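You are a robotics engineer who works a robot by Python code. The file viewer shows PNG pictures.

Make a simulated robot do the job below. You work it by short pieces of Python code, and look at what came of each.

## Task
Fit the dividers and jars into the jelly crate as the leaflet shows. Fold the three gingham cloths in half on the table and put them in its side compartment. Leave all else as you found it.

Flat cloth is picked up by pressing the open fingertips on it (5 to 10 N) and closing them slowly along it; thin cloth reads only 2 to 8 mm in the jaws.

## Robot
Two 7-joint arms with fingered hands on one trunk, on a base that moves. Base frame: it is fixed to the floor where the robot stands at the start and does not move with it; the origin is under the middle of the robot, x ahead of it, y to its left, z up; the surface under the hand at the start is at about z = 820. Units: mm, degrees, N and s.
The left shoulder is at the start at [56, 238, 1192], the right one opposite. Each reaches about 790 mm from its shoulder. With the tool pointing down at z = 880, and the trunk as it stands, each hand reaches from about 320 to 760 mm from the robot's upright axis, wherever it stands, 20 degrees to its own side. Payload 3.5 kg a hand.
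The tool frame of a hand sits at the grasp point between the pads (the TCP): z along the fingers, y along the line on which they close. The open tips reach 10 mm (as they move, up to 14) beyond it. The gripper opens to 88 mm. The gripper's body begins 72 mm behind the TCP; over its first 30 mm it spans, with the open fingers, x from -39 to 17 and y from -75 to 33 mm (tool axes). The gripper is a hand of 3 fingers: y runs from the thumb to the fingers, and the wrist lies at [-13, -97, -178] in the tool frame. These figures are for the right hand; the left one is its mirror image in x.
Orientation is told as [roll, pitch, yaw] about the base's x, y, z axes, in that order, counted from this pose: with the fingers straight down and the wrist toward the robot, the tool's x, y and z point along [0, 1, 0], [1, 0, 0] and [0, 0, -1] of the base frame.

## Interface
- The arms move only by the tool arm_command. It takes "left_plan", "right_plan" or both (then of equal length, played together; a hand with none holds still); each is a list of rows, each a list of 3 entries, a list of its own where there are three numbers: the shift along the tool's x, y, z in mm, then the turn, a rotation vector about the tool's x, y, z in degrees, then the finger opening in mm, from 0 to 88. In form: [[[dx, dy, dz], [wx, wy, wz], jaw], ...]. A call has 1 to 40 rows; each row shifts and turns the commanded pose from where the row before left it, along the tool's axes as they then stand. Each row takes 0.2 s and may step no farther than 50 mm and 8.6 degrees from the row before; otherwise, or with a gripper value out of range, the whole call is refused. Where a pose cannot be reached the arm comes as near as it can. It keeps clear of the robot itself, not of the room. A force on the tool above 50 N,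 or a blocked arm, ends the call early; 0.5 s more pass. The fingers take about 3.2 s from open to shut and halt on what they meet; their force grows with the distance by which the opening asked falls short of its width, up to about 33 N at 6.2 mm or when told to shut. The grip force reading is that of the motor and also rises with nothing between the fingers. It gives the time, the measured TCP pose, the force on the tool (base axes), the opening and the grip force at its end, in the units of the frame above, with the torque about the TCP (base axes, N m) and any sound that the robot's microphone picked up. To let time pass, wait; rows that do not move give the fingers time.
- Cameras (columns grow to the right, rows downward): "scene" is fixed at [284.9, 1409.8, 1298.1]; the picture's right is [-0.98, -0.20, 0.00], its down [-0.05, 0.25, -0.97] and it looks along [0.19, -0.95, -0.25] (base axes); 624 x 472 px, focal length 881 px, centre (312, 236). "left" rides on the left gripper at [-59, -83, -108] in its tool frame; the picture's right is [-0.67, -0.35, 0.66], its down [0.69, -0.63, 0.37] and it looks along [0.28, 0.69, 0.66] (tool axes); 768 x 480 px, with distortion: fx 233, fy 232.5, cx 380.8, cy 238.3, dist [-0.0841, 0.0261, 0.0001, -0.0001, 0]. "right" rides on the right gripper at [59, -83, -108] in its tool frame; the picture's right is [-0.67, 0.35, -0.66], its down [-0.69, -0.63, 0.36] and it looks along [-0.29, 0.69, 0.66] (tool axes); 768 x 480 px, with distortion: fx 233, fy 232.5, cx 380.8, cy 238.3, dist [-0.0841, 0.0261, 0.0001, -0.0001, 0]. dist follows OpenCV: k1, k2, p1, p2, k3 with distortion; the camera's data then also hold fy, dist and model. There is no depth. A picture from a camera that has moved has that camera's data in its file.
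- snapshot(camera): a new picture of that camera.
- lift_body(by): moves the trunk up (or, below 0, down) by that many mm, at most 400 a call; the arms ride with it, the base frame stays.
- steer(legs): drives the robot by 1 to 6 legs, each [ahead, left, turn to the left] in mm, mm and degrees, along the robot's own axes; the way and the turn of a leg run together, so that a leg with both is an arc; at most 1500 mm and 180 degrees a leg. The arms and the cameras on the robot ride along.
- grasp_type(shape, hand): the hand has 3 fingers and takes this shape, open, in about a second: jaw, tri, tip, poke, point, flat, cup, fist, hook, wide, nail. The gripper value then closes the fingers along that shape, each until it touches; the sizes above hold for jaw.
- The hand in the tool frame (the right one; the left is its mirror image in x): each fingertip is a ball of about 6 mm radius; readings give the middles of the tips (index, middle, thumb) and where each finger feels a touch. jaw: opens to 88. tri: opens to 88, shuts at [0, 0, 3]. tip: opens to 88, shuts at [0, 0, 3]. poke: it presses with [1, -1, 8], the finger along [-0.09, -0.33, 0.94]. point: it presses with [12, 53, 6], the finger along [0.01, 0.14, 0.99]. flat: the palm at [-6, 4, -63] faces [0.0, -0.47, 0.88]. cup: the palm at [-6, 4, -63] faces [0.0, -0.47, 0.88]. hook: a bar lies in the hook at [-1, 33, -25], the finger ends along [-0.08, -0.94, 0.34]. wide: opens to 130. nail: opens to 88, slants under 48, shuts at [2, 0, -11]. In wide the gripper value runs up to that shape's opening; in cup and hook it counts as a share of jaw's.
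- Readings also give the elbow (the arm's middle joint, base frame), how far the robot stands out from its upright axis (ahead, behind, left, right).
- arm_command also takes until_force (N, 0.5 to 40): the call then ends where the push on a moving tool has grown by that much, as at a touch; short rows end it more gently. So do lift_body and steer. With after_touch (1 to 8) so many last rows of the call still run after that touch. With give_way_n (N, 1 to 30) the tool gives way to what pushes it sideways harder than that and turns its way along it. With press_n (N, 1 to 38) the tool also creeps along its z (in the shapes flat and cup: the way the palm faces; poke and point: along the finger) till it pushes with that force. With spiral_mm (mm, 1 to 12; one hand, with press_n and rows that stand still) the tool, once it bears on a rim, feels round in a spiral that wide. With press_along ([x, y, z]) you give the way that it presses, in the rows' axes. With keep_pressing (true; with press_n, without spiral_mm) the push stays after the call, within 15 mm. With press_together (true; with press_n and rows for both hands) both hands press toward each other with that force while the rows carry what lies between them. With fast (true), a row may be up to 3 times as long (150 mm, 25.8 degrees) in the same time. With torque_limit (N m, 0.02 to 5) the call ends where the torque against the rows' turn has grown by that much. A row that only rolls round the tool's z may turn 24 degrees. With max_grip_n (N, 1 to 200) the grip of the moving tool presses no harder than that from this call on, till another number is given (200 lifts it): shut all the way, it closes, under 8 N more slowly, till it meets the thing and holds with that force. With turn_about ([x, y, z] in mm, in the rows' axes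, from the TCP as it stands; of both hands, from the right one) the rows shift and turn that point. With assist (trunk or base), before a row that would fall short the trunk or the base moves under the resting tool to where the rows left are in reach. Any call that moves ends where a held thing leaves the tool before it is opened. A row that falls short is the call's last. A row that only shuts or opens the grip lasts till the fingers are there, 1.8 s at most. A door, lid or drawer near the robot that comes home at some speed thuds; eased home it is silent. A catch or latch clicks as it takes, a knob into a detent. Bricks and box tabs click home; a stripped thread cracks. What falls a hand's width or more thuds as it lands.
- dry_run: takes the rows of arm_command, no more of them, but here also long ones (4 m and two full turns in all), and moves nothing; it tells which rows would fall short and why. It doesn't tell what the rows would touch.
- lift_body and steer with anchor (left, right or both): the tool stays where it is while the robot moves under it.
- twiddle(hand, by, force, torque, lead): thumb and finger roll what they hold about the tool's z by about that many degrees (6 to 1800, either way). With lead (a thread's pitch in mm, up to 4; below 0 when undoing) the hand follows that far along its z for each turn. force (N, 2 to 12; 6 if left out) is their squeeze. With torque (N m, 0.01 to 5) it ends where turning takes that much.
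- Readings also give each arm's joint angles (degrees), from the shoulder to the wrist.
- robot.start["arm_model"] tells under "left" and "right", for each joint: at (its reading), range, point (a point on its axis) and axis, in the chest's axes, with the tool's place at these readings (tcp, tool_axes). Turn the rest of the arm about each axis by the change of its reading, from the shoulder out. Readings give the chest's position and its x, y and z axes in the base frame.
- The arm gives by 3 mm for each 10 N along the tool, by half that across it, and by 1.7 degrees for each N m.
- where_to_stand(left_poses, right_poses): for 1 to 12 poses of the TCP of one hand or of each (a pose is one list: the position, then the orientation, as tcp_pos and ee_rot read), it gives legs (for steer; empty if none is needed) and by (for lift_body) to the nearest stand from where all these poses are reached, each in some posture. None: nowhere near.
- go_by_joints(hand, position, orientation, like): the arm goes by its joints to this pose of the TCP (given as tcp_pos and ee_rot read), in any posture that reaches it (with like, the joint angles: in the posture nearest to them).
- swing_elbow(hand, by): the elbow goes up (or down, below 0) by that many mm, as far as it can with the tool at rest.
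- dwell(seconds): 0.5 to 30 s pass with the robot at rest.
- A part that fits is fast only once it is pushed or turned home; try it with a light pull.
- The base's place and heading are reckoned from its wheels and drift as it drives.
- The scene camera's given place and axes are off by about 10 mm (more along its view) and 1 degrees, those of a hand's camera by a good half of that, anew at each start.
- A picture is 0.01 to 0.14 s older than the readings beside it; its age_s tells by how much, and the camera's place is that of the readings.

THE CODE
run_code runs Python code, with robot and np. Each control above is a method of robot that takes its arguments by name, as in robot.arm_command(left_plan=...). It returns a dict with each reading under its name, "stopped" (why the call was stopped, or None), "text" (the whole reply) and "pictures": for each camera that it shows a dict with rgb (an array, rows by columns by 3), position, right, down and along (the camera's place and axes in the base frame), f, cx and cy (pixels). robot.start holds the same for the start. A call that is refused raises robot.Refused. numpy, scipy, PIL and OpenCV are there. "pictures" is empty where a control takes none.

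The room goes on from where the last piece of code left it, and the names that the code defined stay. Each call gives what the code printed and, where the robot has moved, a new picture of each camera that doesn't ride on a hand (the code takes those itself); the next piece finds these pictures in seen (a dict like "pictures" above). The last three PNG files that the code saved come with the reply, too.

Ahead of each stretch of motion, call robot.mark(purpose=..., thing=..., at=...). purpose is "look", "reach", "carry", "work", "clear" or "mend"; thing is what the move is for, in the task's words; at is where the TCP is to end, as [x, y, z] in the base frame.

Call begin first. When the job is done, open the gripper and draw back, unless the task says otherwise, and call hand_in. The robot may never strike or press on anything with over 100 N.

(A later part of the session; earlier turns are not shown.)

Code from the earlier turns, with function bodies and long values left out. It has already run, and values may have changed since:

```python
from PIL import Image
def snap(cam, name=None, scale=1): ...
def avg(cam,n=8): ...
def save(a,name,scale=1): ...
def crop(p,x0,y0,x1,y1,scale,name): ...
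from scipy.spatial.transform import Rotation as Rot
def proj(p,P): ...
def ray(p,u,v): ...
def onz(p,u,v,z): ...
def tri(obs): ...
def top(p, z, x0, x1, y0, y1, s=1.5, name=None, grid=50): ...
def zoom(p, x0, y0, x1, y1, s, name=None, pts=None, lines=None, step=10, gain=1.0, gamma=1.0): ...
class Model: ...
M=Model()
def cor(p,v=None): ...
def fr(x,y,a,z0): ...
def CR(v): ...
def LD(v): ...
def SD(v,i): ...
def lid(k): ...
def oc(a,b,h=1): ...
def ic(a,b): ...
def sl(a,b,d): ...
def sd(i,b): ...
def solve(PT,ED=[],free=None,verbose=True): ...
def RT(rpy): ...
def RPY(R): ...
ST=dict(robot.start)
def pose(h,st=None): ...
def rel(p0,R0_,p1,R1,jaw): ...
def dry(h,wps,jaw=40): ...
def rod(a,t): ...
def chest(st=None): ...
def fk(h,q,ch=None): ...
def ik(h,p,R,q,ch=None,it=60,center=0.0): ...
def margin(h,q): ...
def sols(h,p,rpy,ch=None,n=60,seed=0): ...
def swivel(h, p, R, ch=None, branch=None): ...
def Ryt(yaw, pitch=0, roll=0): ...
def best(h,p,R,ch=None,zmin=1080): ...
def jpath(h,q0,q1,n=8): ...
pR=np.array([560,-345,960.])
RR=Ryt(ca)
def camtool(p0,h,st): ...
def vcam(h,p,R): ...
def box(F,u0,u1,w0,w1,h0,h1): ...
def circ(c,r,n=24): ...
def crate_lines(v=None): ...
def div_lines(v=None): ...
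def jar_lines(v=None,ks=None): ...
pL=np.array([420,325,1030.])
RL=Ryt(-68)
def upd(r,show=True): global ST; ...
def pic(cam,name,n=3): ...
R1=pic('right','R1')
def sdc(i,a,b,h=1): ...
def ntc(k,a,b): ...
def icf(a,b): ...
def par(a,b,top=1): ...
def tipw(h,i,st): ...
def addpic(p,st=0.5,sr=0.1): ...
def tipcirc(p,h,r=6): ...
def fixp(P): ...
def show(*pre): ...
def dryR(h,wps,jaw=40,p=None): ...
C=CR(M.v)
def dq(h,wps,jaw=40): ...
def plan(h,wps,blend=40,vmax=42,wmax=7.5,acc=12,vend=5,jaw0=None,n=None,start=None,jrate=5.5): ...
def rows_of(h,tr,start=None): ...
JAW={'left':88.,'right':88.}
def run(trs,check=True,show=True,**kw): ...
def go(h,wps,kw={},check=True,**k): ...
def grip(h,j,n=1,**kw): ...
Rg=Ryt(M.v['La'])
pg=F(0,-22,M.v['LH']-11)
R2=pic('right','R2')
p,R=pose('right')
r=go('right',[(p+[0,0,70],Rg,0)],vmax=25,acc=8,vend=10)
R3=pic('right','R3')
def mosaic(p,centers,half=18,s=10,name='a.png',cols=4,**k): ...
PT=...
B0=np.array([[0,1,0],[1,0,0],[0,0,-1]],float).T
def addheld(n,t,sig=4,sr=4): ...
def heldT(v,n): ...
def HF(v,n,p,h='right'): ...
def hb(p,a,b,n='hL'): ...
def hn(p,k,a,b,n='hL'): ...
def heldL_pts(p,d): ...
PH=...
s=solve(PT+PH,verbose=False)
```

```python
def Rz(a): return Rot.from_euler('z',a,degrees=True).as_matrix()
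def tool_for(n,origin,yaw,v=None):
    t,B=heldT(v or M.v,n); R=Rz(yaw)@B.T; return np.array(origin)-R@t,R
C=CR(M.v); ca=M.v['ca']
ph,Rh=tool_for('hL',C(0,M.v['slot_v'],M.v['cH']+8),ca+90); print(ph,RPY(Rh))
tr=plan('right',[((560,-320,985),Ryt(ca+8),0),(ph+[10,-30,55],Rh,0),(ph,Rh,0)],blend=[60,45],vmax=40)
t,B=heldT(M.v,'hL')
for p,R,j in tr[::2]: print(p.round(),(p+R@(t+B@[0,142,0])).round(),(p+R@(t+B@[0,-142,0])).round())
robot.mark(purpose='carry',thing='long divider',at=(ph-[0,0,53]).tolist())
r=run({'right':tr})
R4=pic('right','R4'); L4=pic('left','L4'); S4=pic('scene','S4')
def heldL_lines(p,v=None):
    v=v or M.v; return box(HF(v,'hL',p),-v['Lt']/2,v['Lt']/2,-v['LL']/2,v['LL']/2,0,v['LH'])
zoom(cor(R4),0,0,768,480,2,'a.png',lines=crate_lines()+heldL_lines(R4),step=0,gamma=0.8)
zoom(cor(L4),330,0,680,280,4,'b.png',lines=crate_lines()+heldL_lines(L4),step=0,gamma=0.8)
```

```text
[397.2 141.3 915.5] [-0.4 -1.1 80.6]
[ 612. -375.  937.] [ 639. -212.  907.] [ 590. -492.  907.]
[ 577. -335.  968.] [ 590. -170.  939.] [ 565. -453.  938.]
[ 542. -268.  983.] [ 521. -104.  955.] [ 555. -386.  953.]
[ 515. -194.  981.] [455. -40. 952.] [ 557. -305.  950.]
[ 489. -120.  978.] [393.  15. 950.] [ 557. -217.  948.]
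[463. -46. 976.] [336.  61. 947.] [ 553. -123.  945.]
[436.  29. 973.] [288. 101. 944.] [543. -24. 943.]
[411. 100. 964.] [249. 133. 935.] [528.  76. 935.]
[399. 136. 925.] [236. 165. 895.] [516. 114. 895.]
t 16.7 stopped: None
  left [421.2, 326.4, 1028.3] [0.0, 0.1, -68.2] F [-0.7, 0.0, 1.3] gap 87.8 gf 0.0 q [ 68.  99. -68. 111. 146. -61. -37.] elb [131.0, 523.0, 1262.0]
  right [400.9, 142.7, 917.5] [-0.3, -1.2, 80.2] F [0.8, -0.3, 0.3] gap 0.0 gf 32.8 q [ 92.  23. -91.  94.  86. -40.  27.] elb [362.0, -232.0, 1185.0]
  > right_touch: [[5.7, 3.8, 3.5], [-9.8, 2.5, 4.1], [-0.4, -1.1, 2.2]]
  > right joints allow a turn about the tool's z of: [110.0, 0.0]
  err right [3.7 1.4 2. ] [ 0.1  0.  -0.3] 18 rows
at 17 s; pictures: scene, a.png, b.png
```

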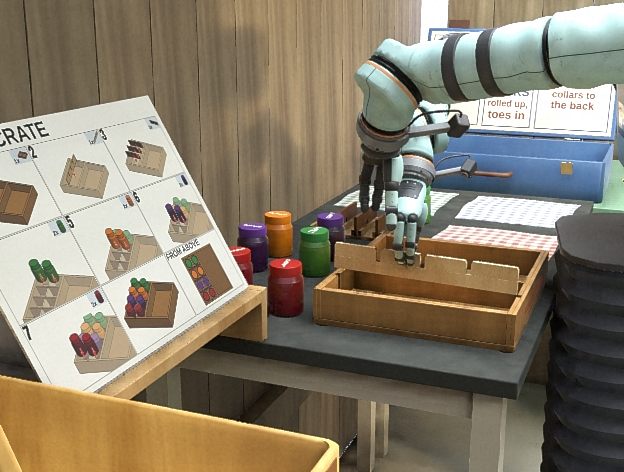

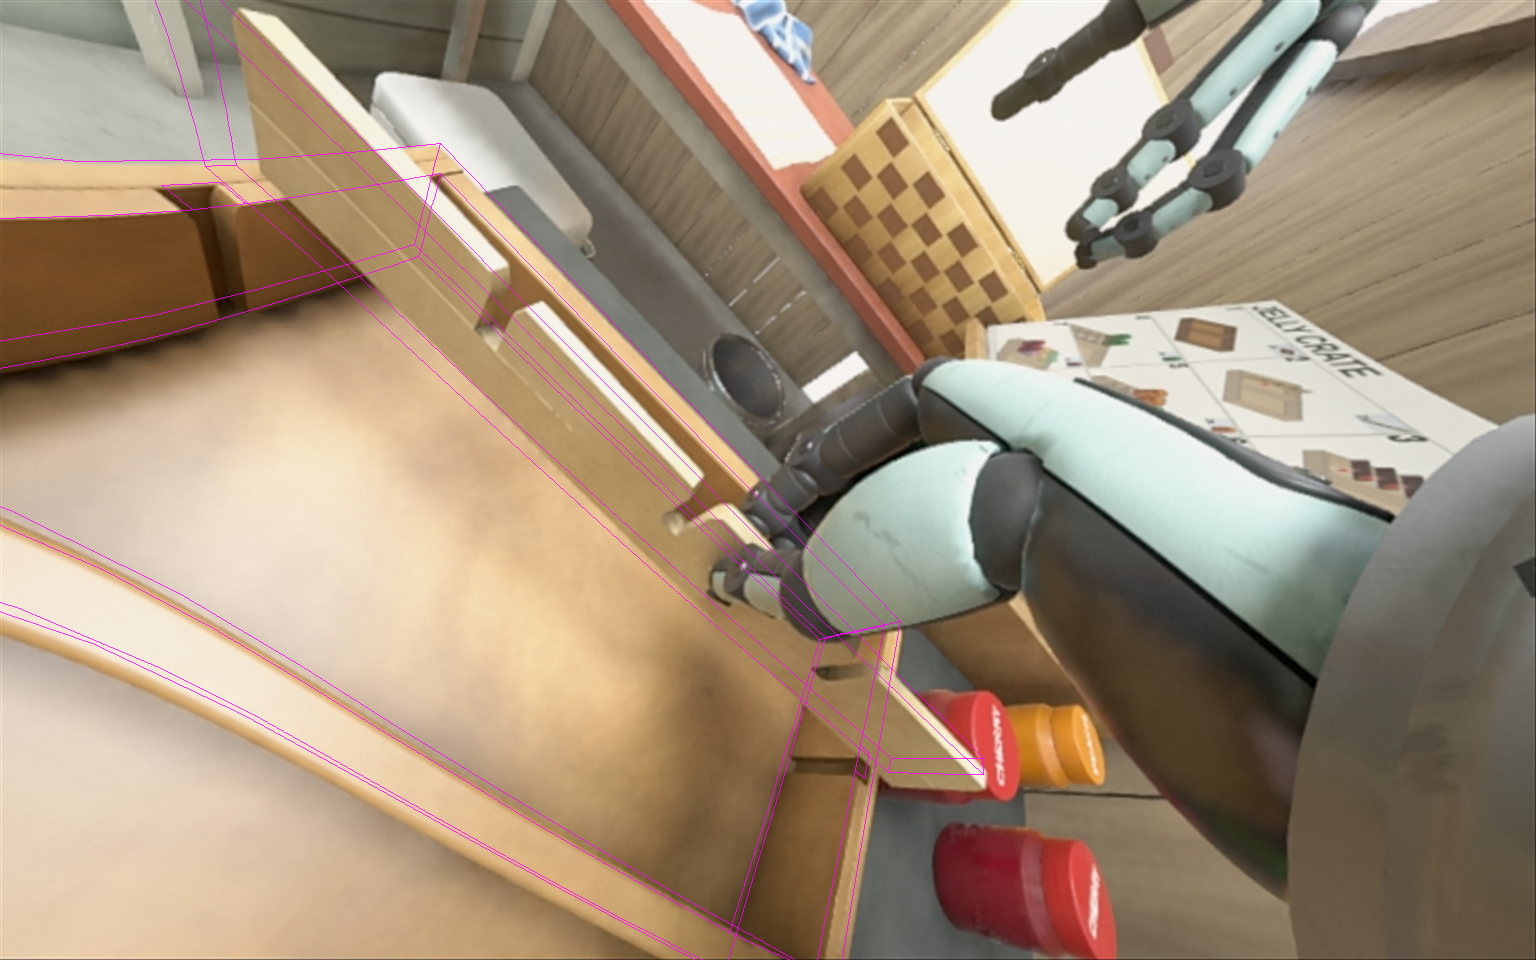

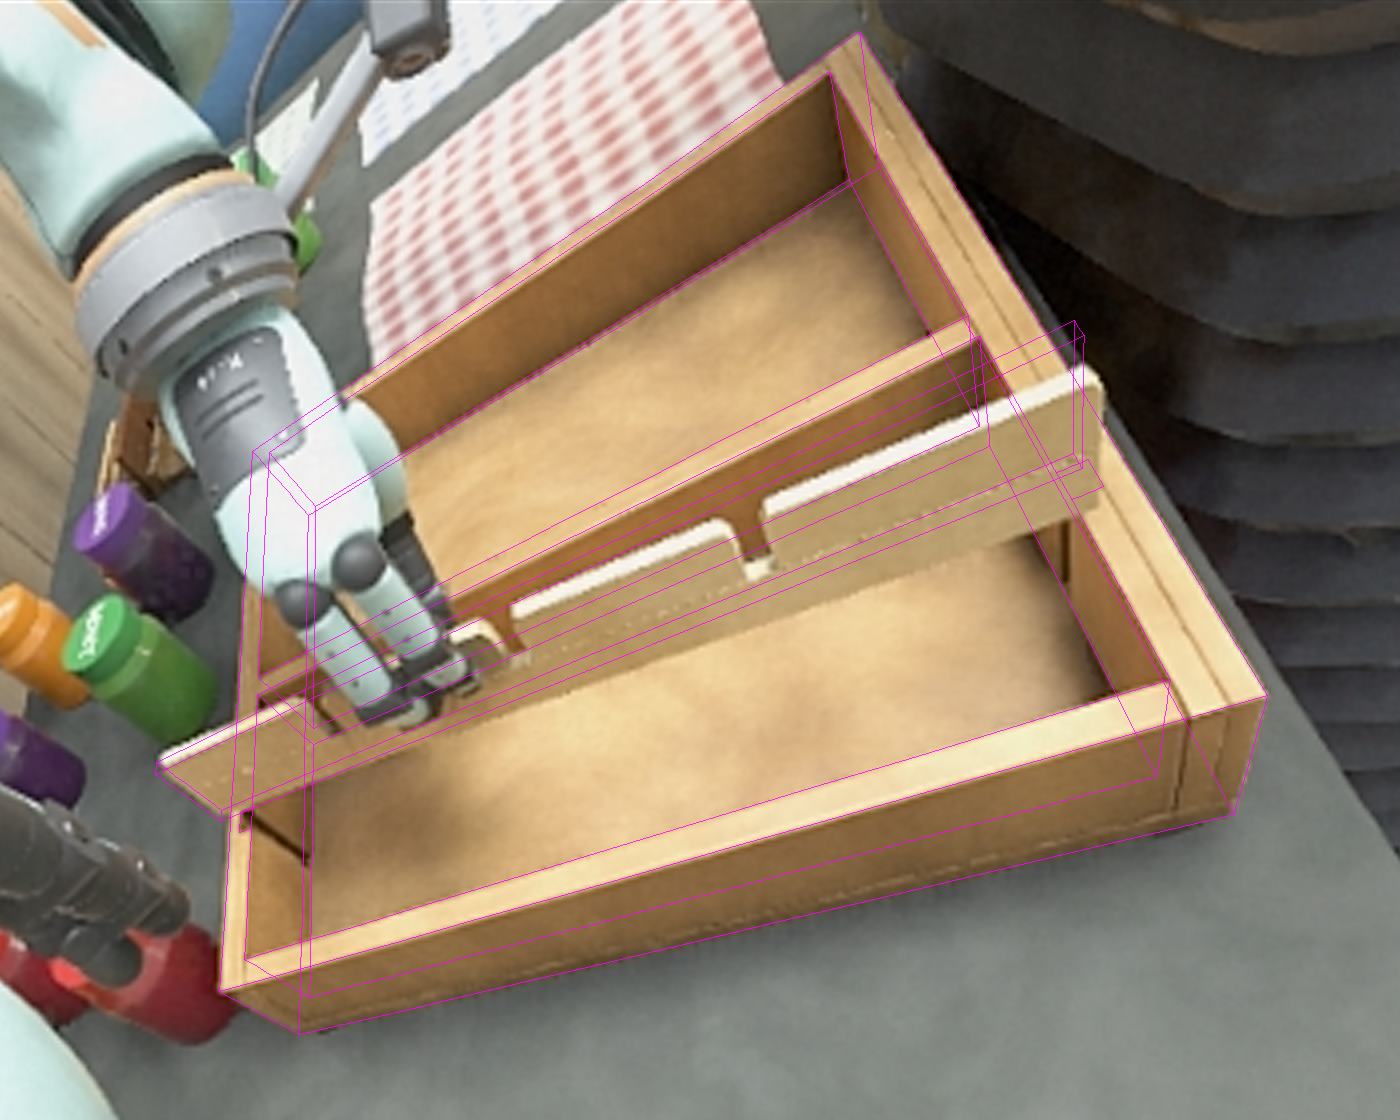

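```python
def T4(p,R): T=np.eye(4); T[:3,:3]=R; T[:3,3]=p; return T
Tc=T4(pR,RR)
Tc=Tc@np.linalg.inv(T4(*pose('right',R1['st'])))@T4(pg,Rg); print(Tc[:3,3],RPY(Tc[:3,:3]).round(2))
pp=np.array([620.1,-383.2,858.3]); Tc=Tc@np.linalg.inv(T4(pp,RT([-0.2,0,-10.3])))@T4(pp+[0,0,70],Rg); print(Tc[:3,3],RPY(Tc[:3,:3]).round(2))
Tc=Tc@np.linalg.inv(T4(*pose('right',R3['st'])))@T4(ph,Rh); print(Tc[:3,3],RPY(Tc[:3,:3]).round(2),ST['right_tcp_pos'],ST['right_ee_rot'])
mosaic(R4,[(130,88),(248,138),(265,155),(348,243),(447,388),(488,388),(432,337),(125,17),(92,98),(115,98),(430,385),(222,80)],name='a.png',gamma=0.8)
mosaic(L4,[(600,122),(598,98),(387,200),(373,190),(515,130),(455,155),(395,208),(550,150)],name='b.png',gamma=0.8)
zoom(S4,325,230,535,315,7,'c.png',gamma=0.8)
```

```text
[ 619.7 -383.1  859.1] [ -0.2  -0.1 -10.5]
[ 619.6 -383.   929.1] [  0.   -0.1 -10.6]
[400.2 143.2 917.3] [-0.5 -1.4 80.2] [400.9, 142.7, 917.5] [-0.3, -1.2, 80.2]
at 17 s; pictures: a.png, b.png, c.png
```

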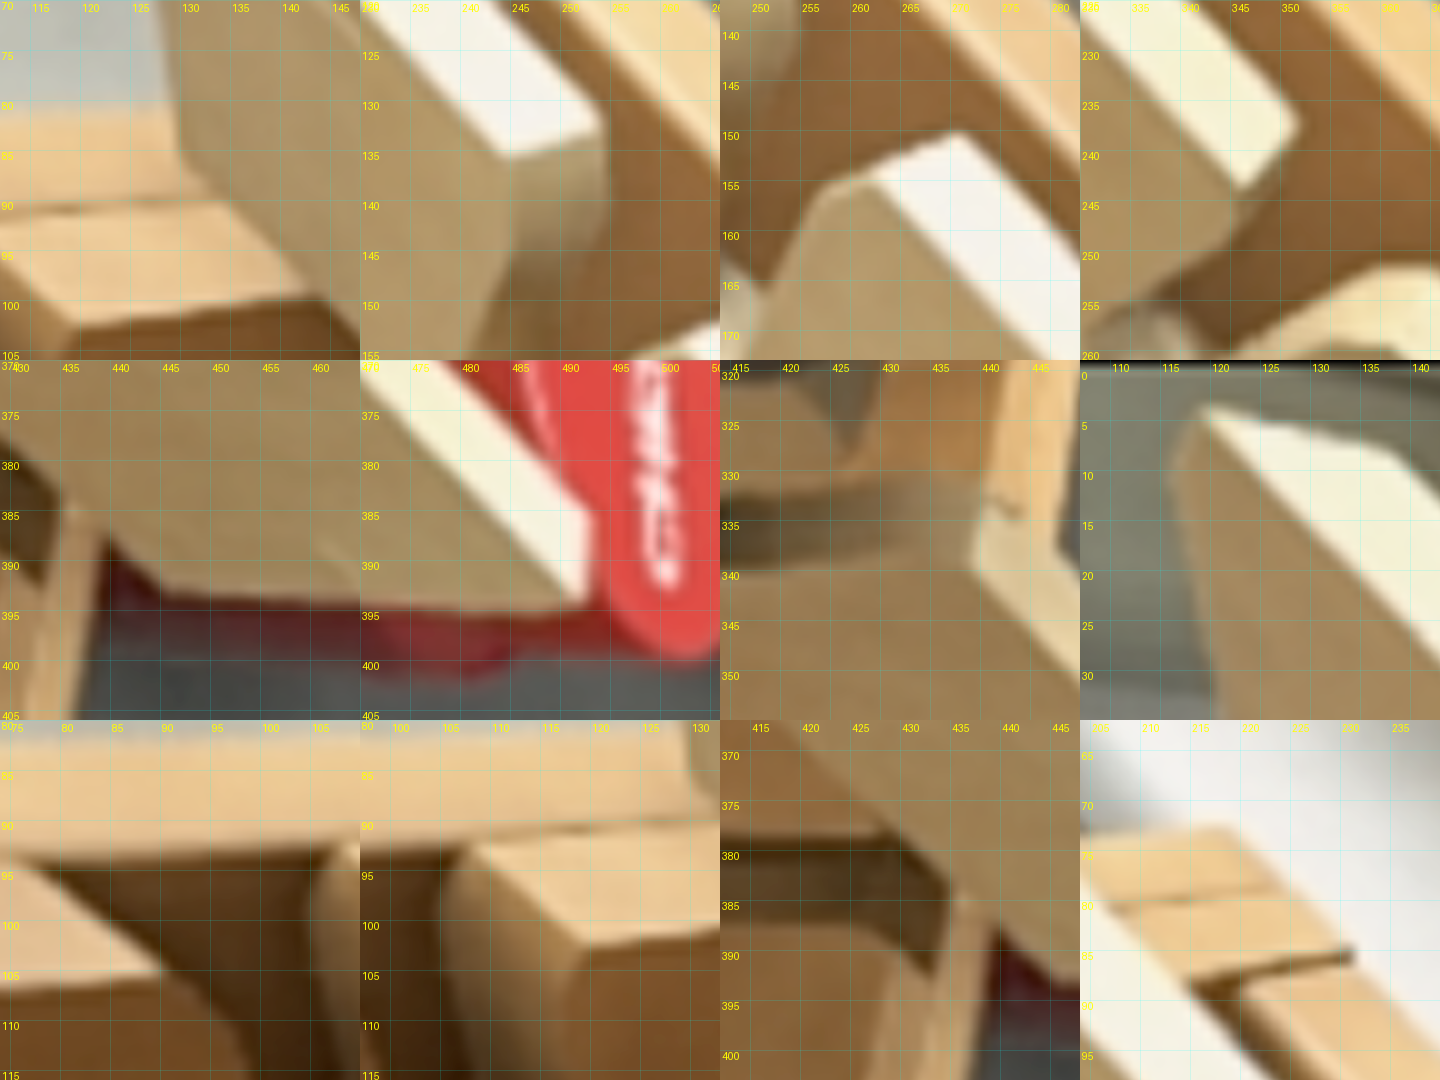

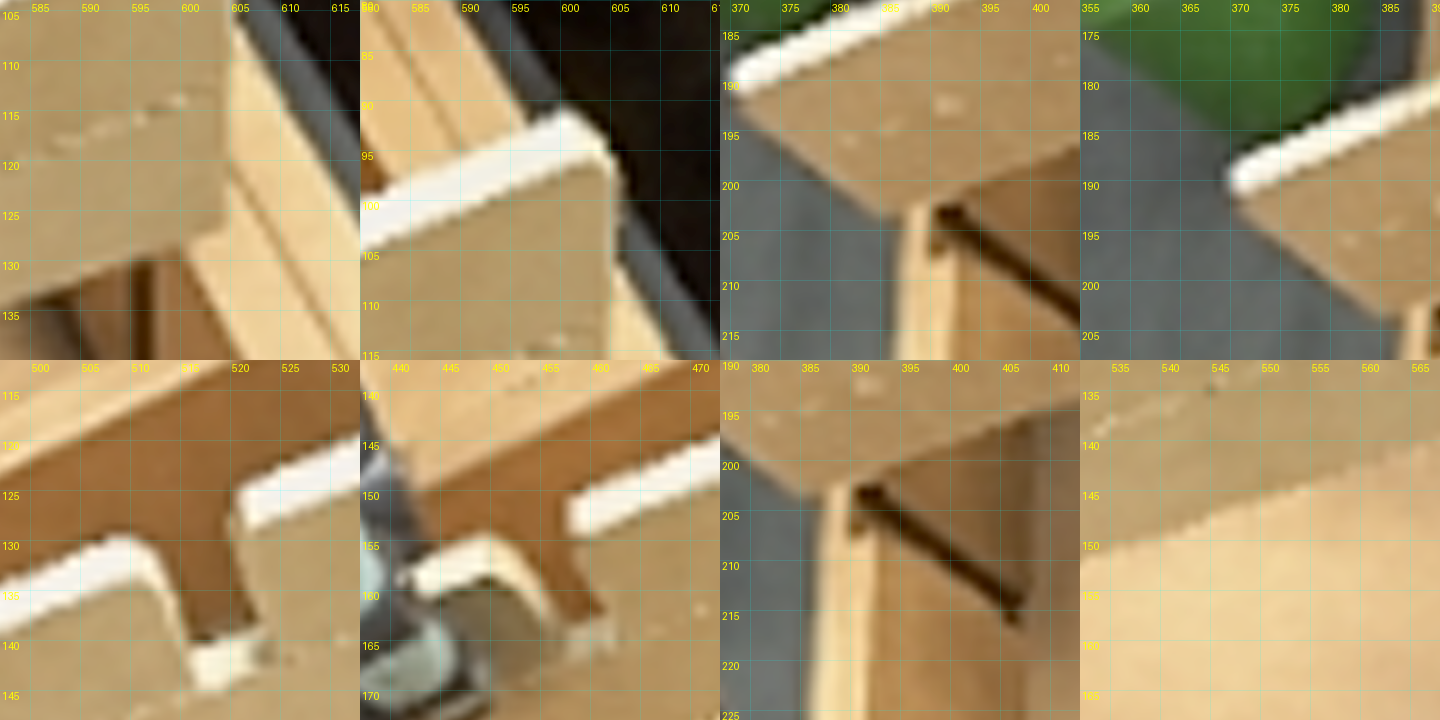

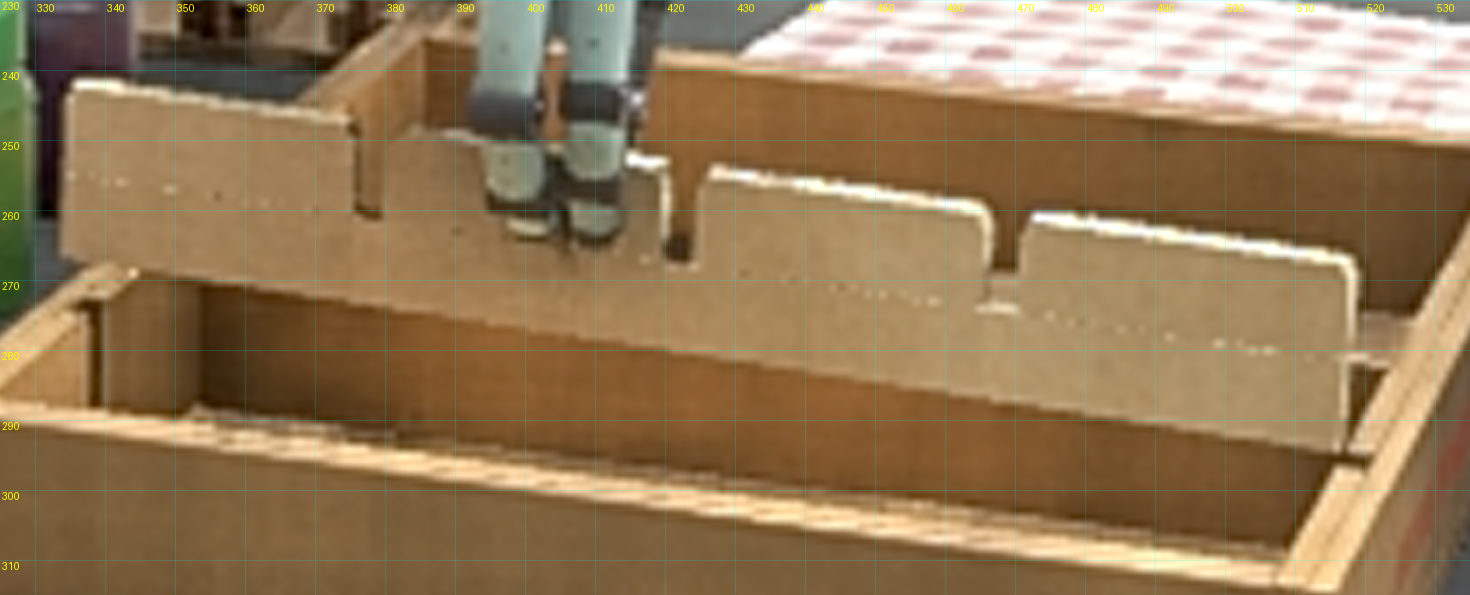

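```python
CMD={'right':(Tc[:3,3].copy(),Tc[:3,:3].copy()),'left':(pL.copy(),RL.copy())}
addpic(R4); addpic(L4); addheld('hM',(23,0,29.5)); M.add('Lc',2,1.5); M.pr['cts']=(12,1); M.pr['cte']=(12,1)
def hc(p,a,b,n): return lambda v: HF(v,n,p)(a*v['Lt']/2,b*(v['LL']/2-v['Lc']),v['LH'])
n='hM'
PT+=[(R4,sl(-1,-1,0),91,105.3),(R4,sl(-1,-1,1),75,94,1.2),(R4,sl(-1,1,0),117.7,102.7),(R4,sl(-1,1,1),106,92.5),(R4,oc(-1,1),218.5,72.5),(R4,sl(1,-1,1),432.5,393),(R4,sl(1,1,1),434.5,383),
 (L4,oc(-1,-1),545.3,8.3),(L4,oc(-1,1),647,174),(L4,oc(1,1),384.8,248)]
PM=[(R4,hb(R4,-1,1,n),130,86.3),(R4,hn(R4,1,1,1,n),254.3,132.7),(R4,hn(R4,1,-1,1,n),244.7,135.8),(R4,hn(R4,1,1,-1,n),271,150),(R4,hn(R4,1,-1,-1,n),261.7,154.8),(R4,hn(R4,0,1,1,n),352,237.3),(R4,hn(R4,0,-1,1,n),346.3,244.3),
(R4,hb(R4,-1,-1,n),445.2,393.3),(R4,hn(R4,-1,-1,-1,n),437.8,339.7),(R4,hc(R4,-1,1,n),119,3.3),(R4,hc(R4,1,1,n),138.3,8.3),(R4,hc(R4,1,-1,n),493.3,385.3),(R4,hc(R4,-1,-1,n),492.7,394.5),
(L4,hb(L4,1,1,n),604.7,126.7),(L4,hb(L4,1,-1,n),385,203.7),(L4,hn(L4,1,-1,1,n),520.5,125),(L4,hn(L4,1,1,1,n),521.8,129.2),(L4,hn(L4,0,-1,1,n),457.7,151),(L4,hn(L4,0,1,1,n),458.7,154.8),(L4,hc(L4,-1,1,n),600.5,90.7),(L4,hc(L4,-1,-1,n),369.8,188.7),
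(S4,hb(S4,1,-1,n),333.6,266.7),(S4,hb(S4,1,1,n),517,294.6),(S4,hn(S4,1,1,1,n),472.3,262),(S4,hn(S4,0,1,1,n),426.2,255.3)]
s=solve(PT+PH+PM,verbose=False); show('right_','left_','hM','R4','LL','LH','Lt','Lc','n','cx','cy','ca','slot','zt','cH','cfl','cLu','cte')
print(s.fun[2*(len(PT)-10):2*len(PT)].reshape(-1,2).T*.6);print(s.fun[2*len(PT+PH):2*len(PT+PH+PM)].reshape(-1,2).T*.6)
def incrate(P,v=None):
    v=v or M.v; return Rz(-v['ca'])@(np.array(P)-[v['cx'],v['cy'],v['zt']])
for b in (1,-1): print(incrate(HF(M.v,n,R4)(0,b*M.v['LL']/2,0)),incrate(HF(M.v,n,R4)(0,b*M.v['LL']/2,40)))
print('slot u',M.v['cLu']/2-M.v['cte']+M.v['slot_d'])
```

```text
left_tx=-1.8(0.5) left_rx=0.1(0.1) left_ty=3.1(0.5) left_ry=0.1(0.1) left_tz=6.8(0.7) left_rz=-0.6(0.1) right_tx=2.8(0.5) right_rx=0.4(0.1) right_ty=2.9(0.5) right_ry=-0.1(0.1) right_tz=11.8(0.6) right_rz=-0.1(0.1) zt=821.2(0.8) cx=359.1(0.4) cy=56.5(0.5) ca=-10.2(0.1) cLu=297.7(0.5) cH=56.1(0.7) cte=11.8(0.2) slot_v=88.7(0.4) slot_w=10.5(0.3) slot_d=6.1(0.2) cfl=11.3(0.9) LL=284.2(0.6) LH=40.3(0.3) Lt=6.0(0.1) np=70.0(0.2) nw=11.2(0.1) R4_x=-0.2(0.4) R4_rx=0.0(0.1) R4_y=0.4(0.5) R4_ry=0.0(0.1) R4_z=-0.1(0.4) R4_rz=0.1(0.1) hM_tx=22.6(0.4) hM_rx=-0.4(0.1) hM_ty=3.3(0.5) hM_ry=0.6(0.4) hM_tz=30.7(0.5) hM_rz=-3.7(0.1) Lc=1.9(0.3)
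[[ 0.   0.3  0.4 -0.6  0.1 -0.   0.4 -0.4 -0.1  0. ]
 [ 0.3 -0.2  0.2 -0.3  0.   0.5 -2.3 -0.3 -0.1  0. ]]
[[-0.2  0.2  0.   0.1  0.3 -0.2  0.1  0.1  0.6 -0.4 -0.  -0.7 -0.6 -0.3 -0.2  0.3 -0.   0.3 -0.5  0.4  0.4 -0.1 -0.9 -0.1 -0.5]
 [ 0.1 -0.1 -0.   0.4 -0.5 -0.1 -0.5  0.  -0.2  0.3  0.   0.5 -0.   0.5  0.3 -0.1 -0.4 -0.  -0.2  0.5 -0.3  0.  -0.1 -0.9 -0.7]]
[-138.5  104.1   63.9] [-139.   103.6  103.9]
[145.2  87.9  67.2] [144.8  87.4 107.1]
slot u 143.14485248650666
at 17 s; pictures: none, as the robot has not moved
```

```python
def cpose(h): return CMD[h]
_pose=pose
def plan_(h,wps,**k): return plan(h,wps,start=(*CMD[h],JAW[h]),**k)
def run(trs,check=True,show=True,**kw):
    N=max(len(t) for t in trs.values())
    plans={h+'_plan':rows_of(h,t+[t[-1]]*(N-len(t)),start=CMD[h]) for h,t in trs.items()}
    assert N<=40,N
    if check:
        d=robot.dry_run(**plans)['text']
        if 'fall short' in d: print('DRY:',d); raise RuntimeError('would fall short')
    r=upd(robot.arm_command(**plans,**kw),False)
    if show: print('t',r['time'],'stopped:',r['stopped'],N,'rows')
    for h,t in trs.items():
        JAW[h]=t[-1][2]; p,R=pose(h); CMD[h]=(t[-1][0].copy(),t[-1][1].copy())
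        if show: rep(h,r); print('    err',p-t[-1][0],np.degrees(Rot.from_matrix(R@t[-1][1].T).as_rotvec()).round(2))
        if r['stopped'] or 'press_n' in kw or 'give_way_n' in kw: CMD[h]=(p,R)
    if show: extra(r)
    return r
def rep(h,r): print(' ',h,r[h+'_tcp_pos'],r[h+'_ee_rot'],'F',r[h+'_ft_force'],'M',r[h+'_moment'],'gap',r[h+'_finger_gap'],'gf',r[h+'_gripper_force'],'q',np.round(r[h+'_joint angles']),'elb',r[h+'_elbow'])
def extra(r):
    known=('time','left_','right_','trunk travel','robot x','stands out','chest','right joints allow','left joints allow')
    for ln in r['text'].split('\n'):
        if not ln.startswith(known) or 'touch' in ln: print('  >',ln)
def go(h,wps,kw={},check=True,**k): return run({h:plan_(h,wps,**k)},check=check,**kw)
def grip(h,j,n=1,**kw):
    r=upd(robot.arm_command(**{h+'_plan':[[[0,0,0],[0,0,0],j]]*n},**kw),False); JAW[h]=j; print('t',r['time'],r['stopped']); rep(h,r); extra(r); return r
def goto_meas(h,p,R):
    # command such that the MEASURED pose becomes (p,R), keeping the present command-measure offset
    pm,Rm=pose(h); pc,Rc=CMD[h]; return p+(pc-pm), R@Rm.T@Rc
C=CR(M.v); ca=M.v['ca']
ph,Rh=tool_for('hM',C(0,M.v['slot_v'],M.v['cH']+3.5),ca+90); ph=ph-np.array([M.v['R4_'+a] for a in 'xyz'])
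pc,Rc=goto_meas('right',ph,Rh); print(ph,RPY(Rh))
r=go('right',[(pc,Rc,0)],n=4)
R5=pic('right','R5'); L5=pic('left','L5')
def heldL_lines(p,n,v=None):
    v=v or M.v; return box(HF(v,n,p),-v['Lt']/2,v['Lt']/2,-v['LL']/2,v['LL']/2,0,v['LH'])
mosaic(R5,[(120,90),(248,138),(447,388),(488,388)],half=28,s=7,name='a.png',gamma=0.8,lines=None) 
mosaic(cor(R5),[(120,90),(248,138),(447,388),(488,388)],half=28,s=7,name='b.png',gamma=0.8,lines=heldL_lines(R5,'hM')+crate_lines()) 
mosaic(cor(L5),[(598,108),(385,200)],half=28,s=10,name='c.png',gamma=0.8,lines=heldL_lines(R5,'hM')+crate_lines())
```

```text
[397.3 137.2 911.4] [ 0.4 -0.6 83.5]
t 17.8 stopped: None 4 rows
  right [397.5, 137.8, 911.2] [0.3, -0.8, 83.4] F [1.8, 1.3, 0.2] M [-0.27, 0.21, 0.28] gap 0.0 gf 33.4 q [ 91.  23. -91.  93.  91. -40.  19.] elb [362.0, -235.0, 1180.0]
    err [0.9 0.1 0. ] [ 0.   0.1 -0.1]
  > right_touch: [[5.4, 4.4, 2.6], [-8.4, 3.0, 3.4], [0.2, -1.9, 2.0]]
at 18 s; pictures: scene, a.png, b.png, c.png
```

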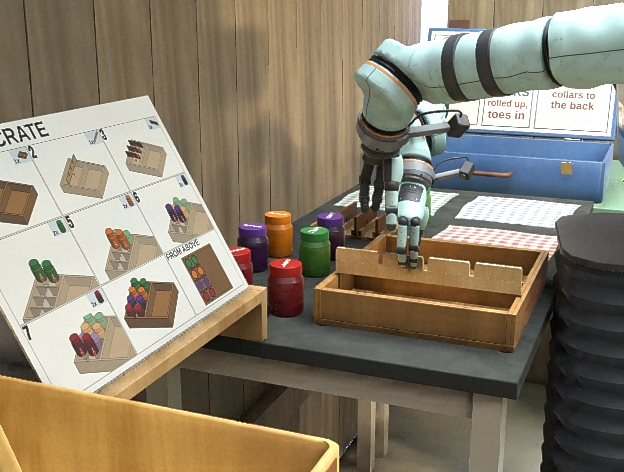

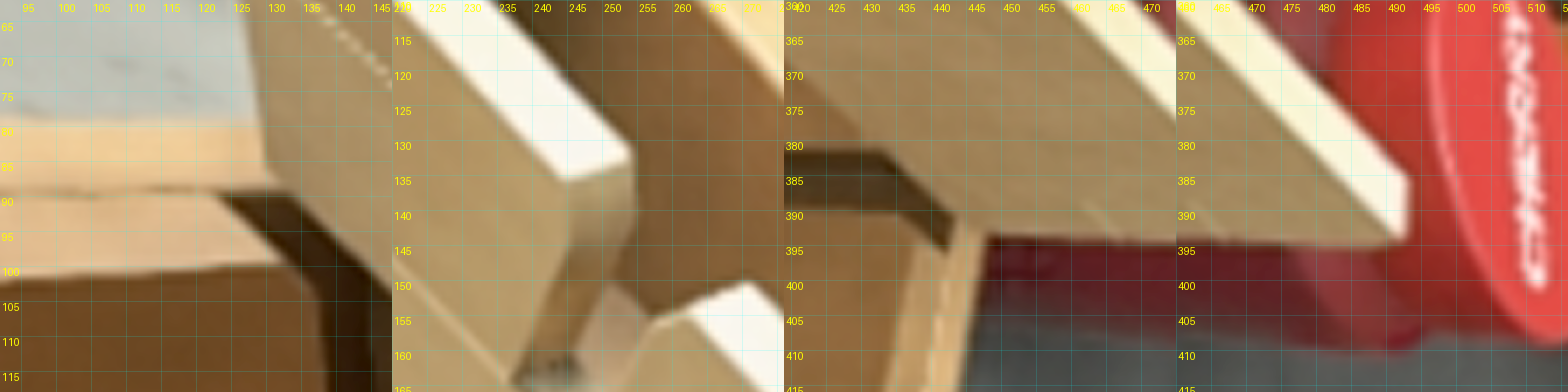

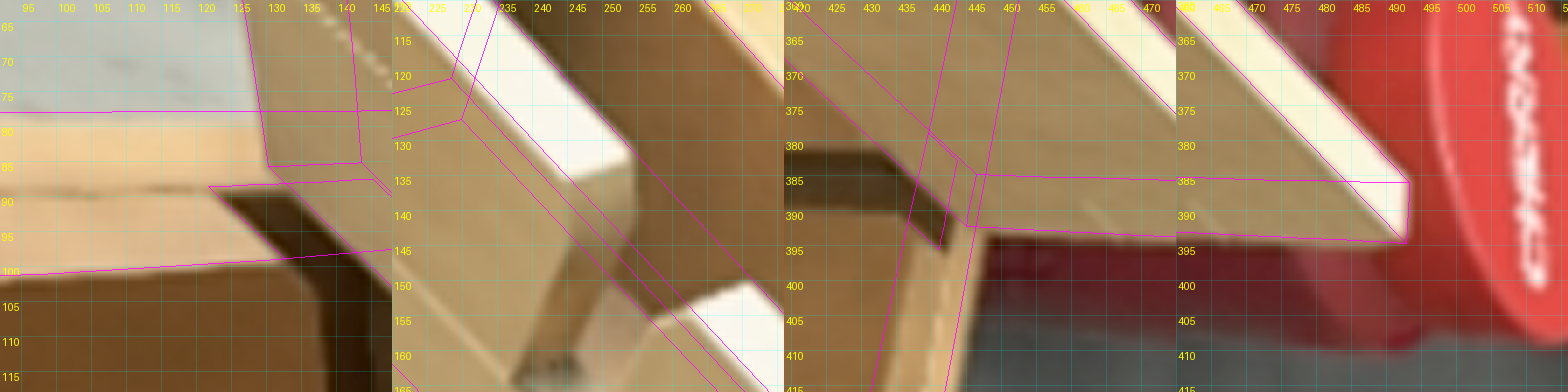

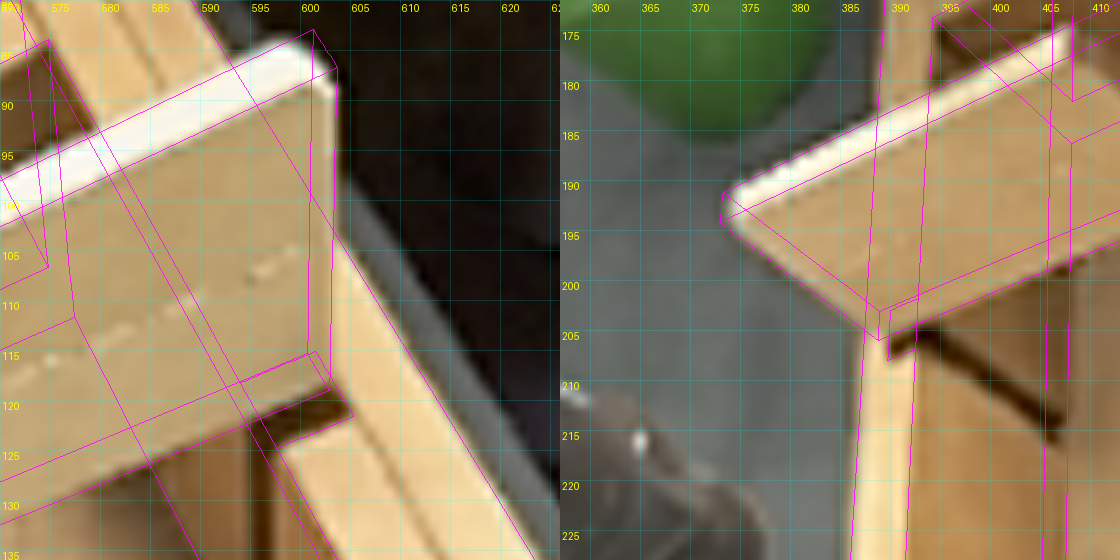

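```python
for b in (1,-1): print(incrate(HF(M.v,'hM',R5)(0,b*M.v['LL']/2,0)+[-0.4,0.4,0]))
pc,Rc=CMD['right']; F0=np.array(ST['right_ft_force'])
pc2=pc+Rz(ca)@[0.1,-0.7,0]
tr=[(pc2-[0,0,d],Rc,0) for d in np.r_[1,3,5,8,12,np.arange(17,48,5),49,51]]
r=run({'right':tr},until_force=7)
R6=pic('right','R6'); L6=pic('left','L6')
for b in (1,-1): print(incrate(HF(M.v,'hM',R6)(0,b*M.v['LL']/2,0)))
zoom(cor(L6),330,0,680,280,4,'b.png',lines=heldL_lines(R6,'hM'),step=0,gamma=0.8)
```

```text
[-142.2   89.5   59.3]
[142.1  89.2  59.6]
t 20.3 stopped: stopped in row 10 (right hand): the force on the tool changed by as much as was asked; the commanded pose now lies on the row's line, as far along as the tool got 14 rows
  right [398.0, 137.1, 886.3] [0.4, -0.8, 83.3] F [3.4, -1.9, 1.5] M [0.06, 0.29, 0.1] gap 0.0 gf 32.7 q [ 88.  22. -92.  91.  88. -38.  18.] elb [360.0, -233.0, 1162.0]
    err [ 1.4  0.1 26.1] [ 0.   0.2 -0.2]
  > right_touch: [[5.0, 4.4, 3.1], [-9.0, 2.6, 3.6], [0.5, -1.9, 2.0]]
  > stopped in row 10 (right hand): the force on the tool changed by as much as was asked; the commanded pose now lies on the row's line, as far along as the tool got
[-141.1   88.9   34.7]
[143.1  88.1  34.5]
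at 20 s; pictures: scene, b.png
```

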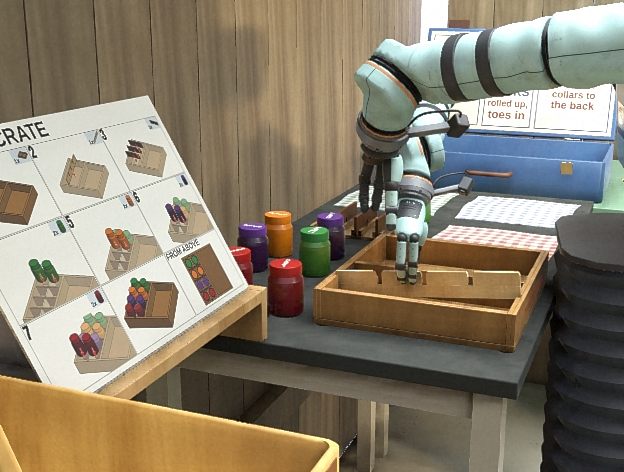

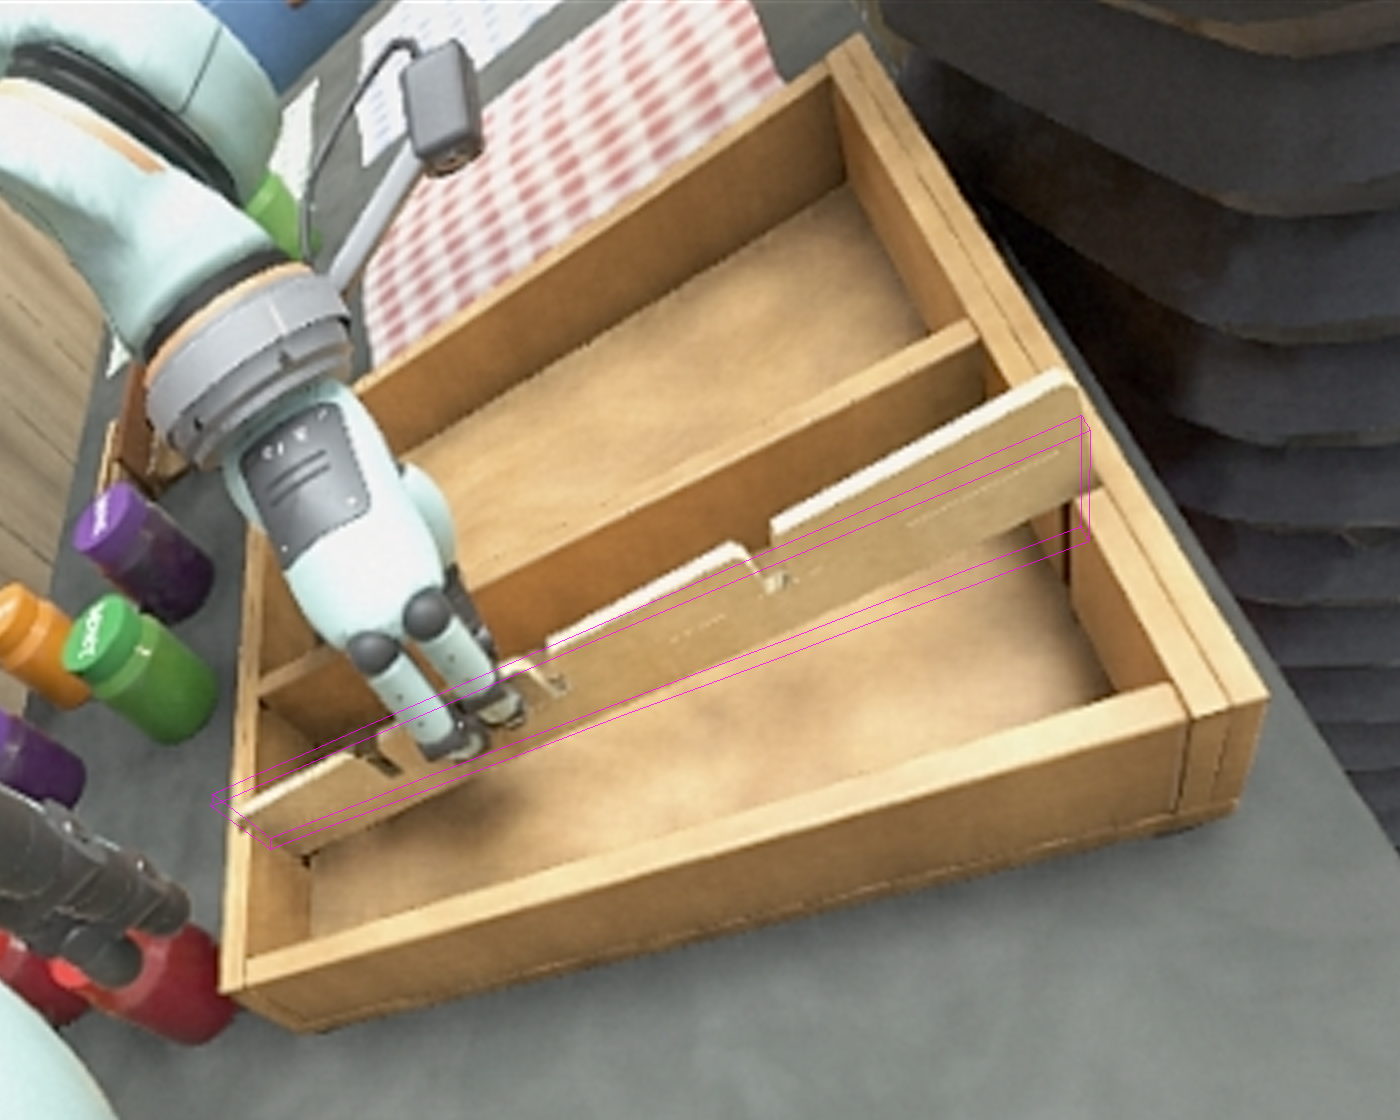

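```python
S6=pic('scene','S6')
zoom(cor(R6),0,0,768,480,2,'a.png',lines=None,step=20,gamma=0.8)
mosaic(L6,[(600,120),(595,98),(395,205),(515,138),(465,165),(407,213)],half=20,s=12,cols=3,name='b.png',gamma=0.8)
zoom(S6,325,245,535,315,7,'c.png',gamma=0.8)
```

```text
at 20 s; pictures: a.png, b.png, c.png
```

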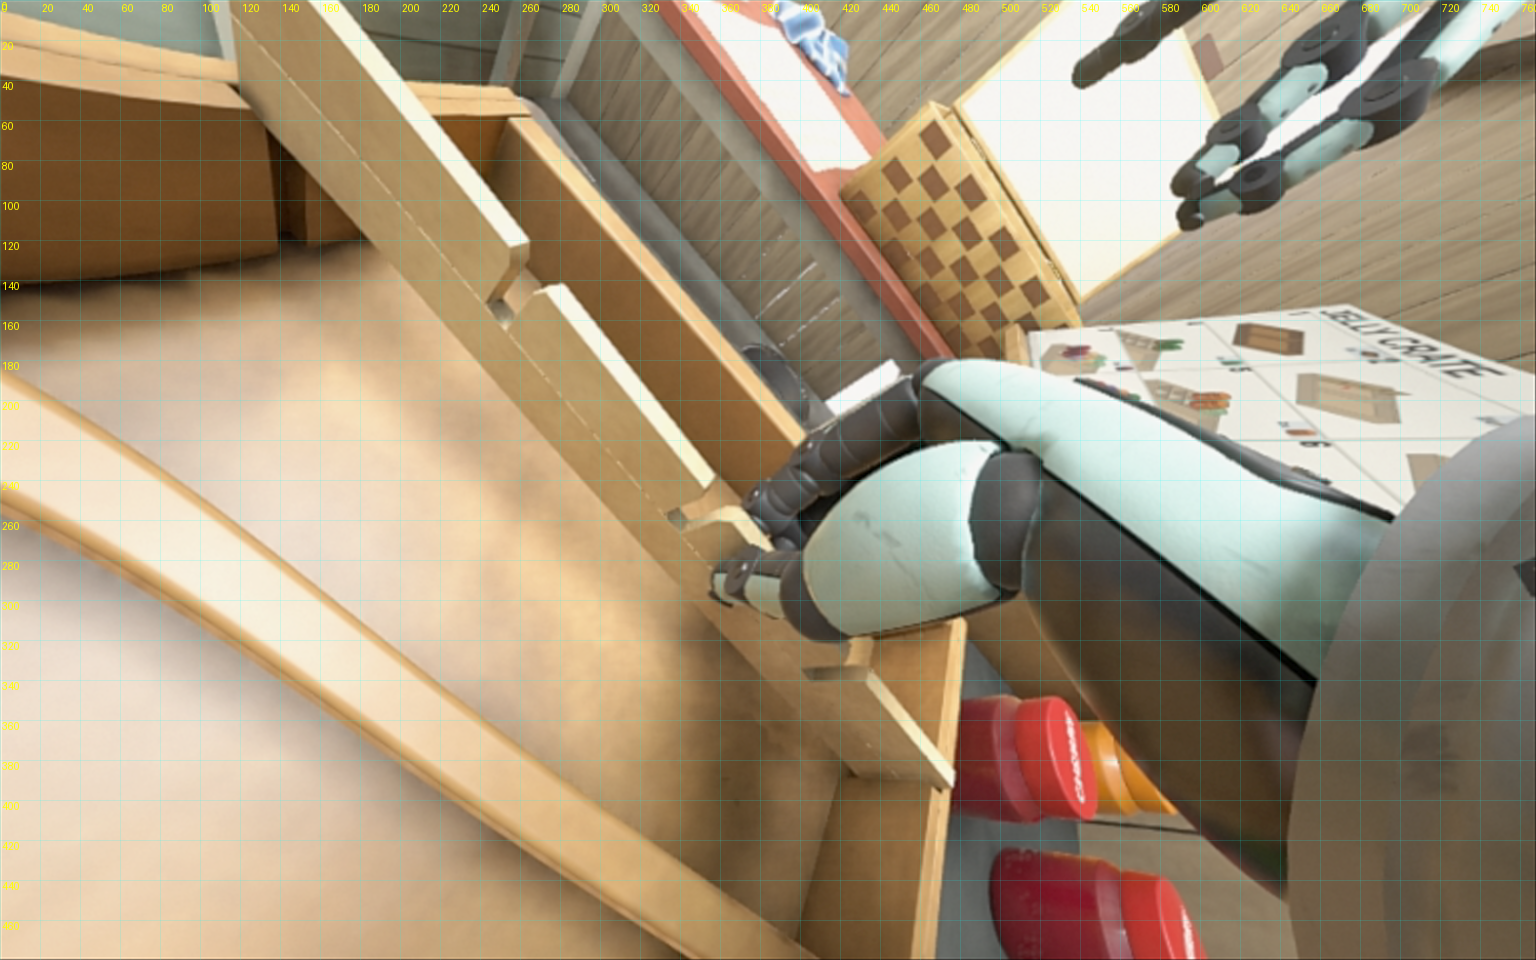

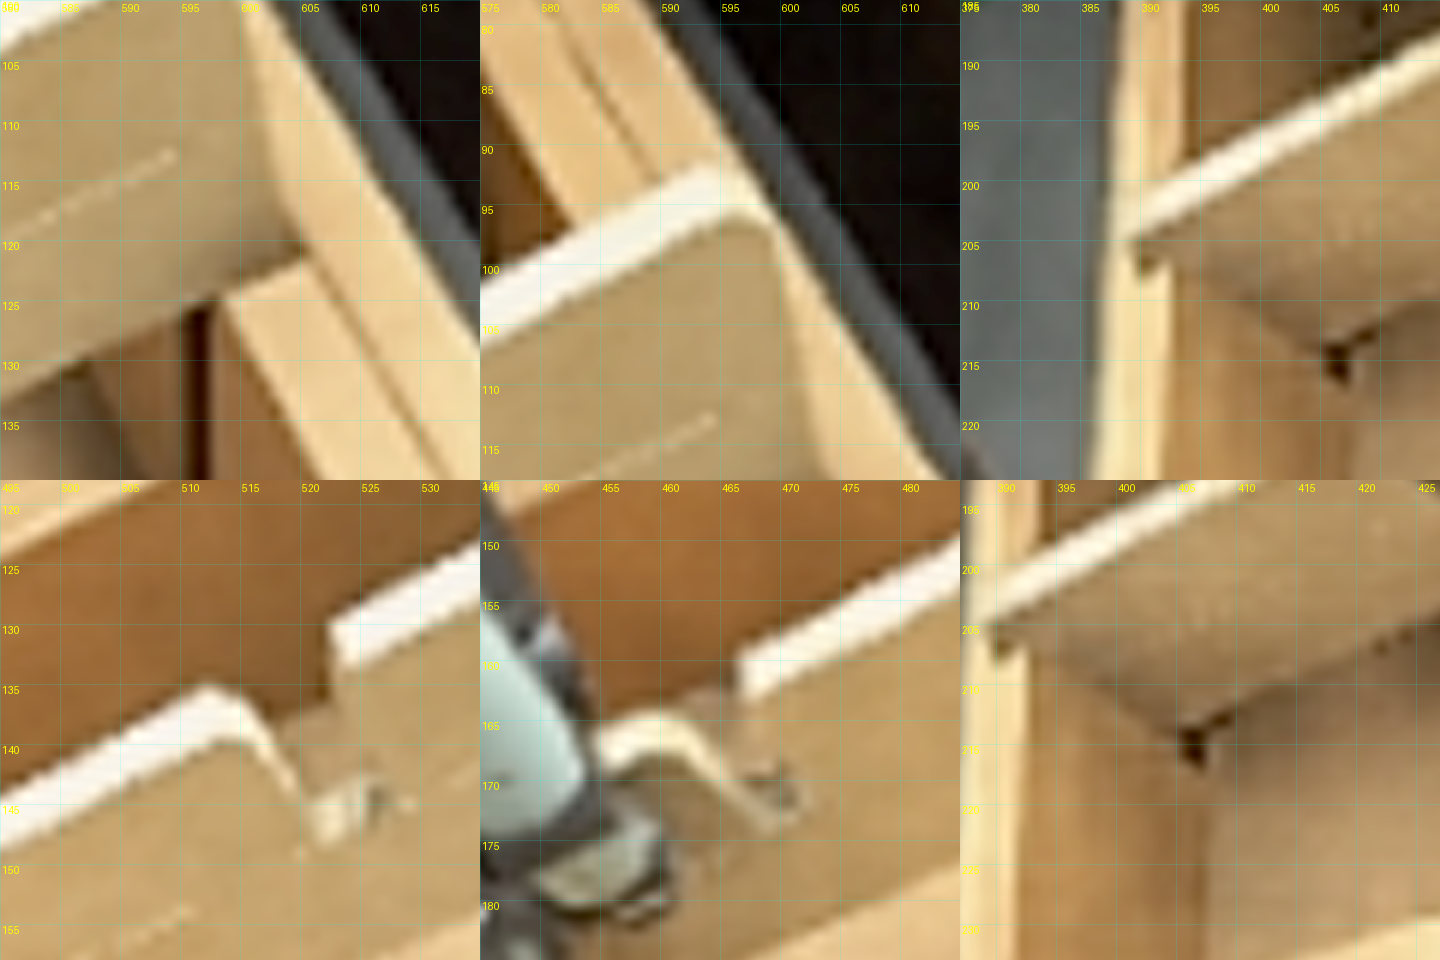

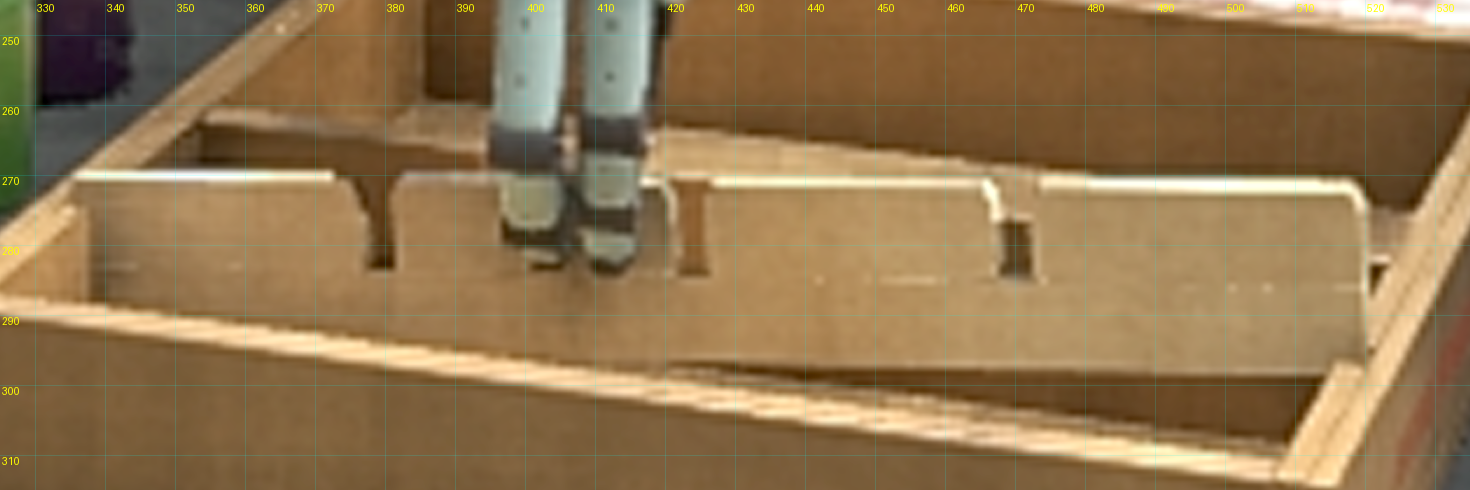

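```python
mosaic(R6,[(125,55),(145,118),(260,124),(275,147),(354,243),(432,337),(472,390),(428,385)],half=18,s=10,name='a.png',gamma=0.6)
c6=cor(R6)
def onplane(p,u,v,P0,n):
    d=ray(p,u,v); return p['position']+d*((P0-p['position'])@n)/(d@n)
C=CR(M.v); nu=Rz(M.v['ca'])@[1,0,0]; nv=Rz(M.v['ca'])@[0,1,0]
for uv in [(138.5,120),(153.5,122.5),(133.5,70)]: print(incrate(onplane(c6,*uv,C(-137,0,0),nu)))
```

```text
[-137.    85.    15.1]
[-137.    92.9   10.9]
[-137.    85.1   48.3]
at 20 s; pictures: a.png
```

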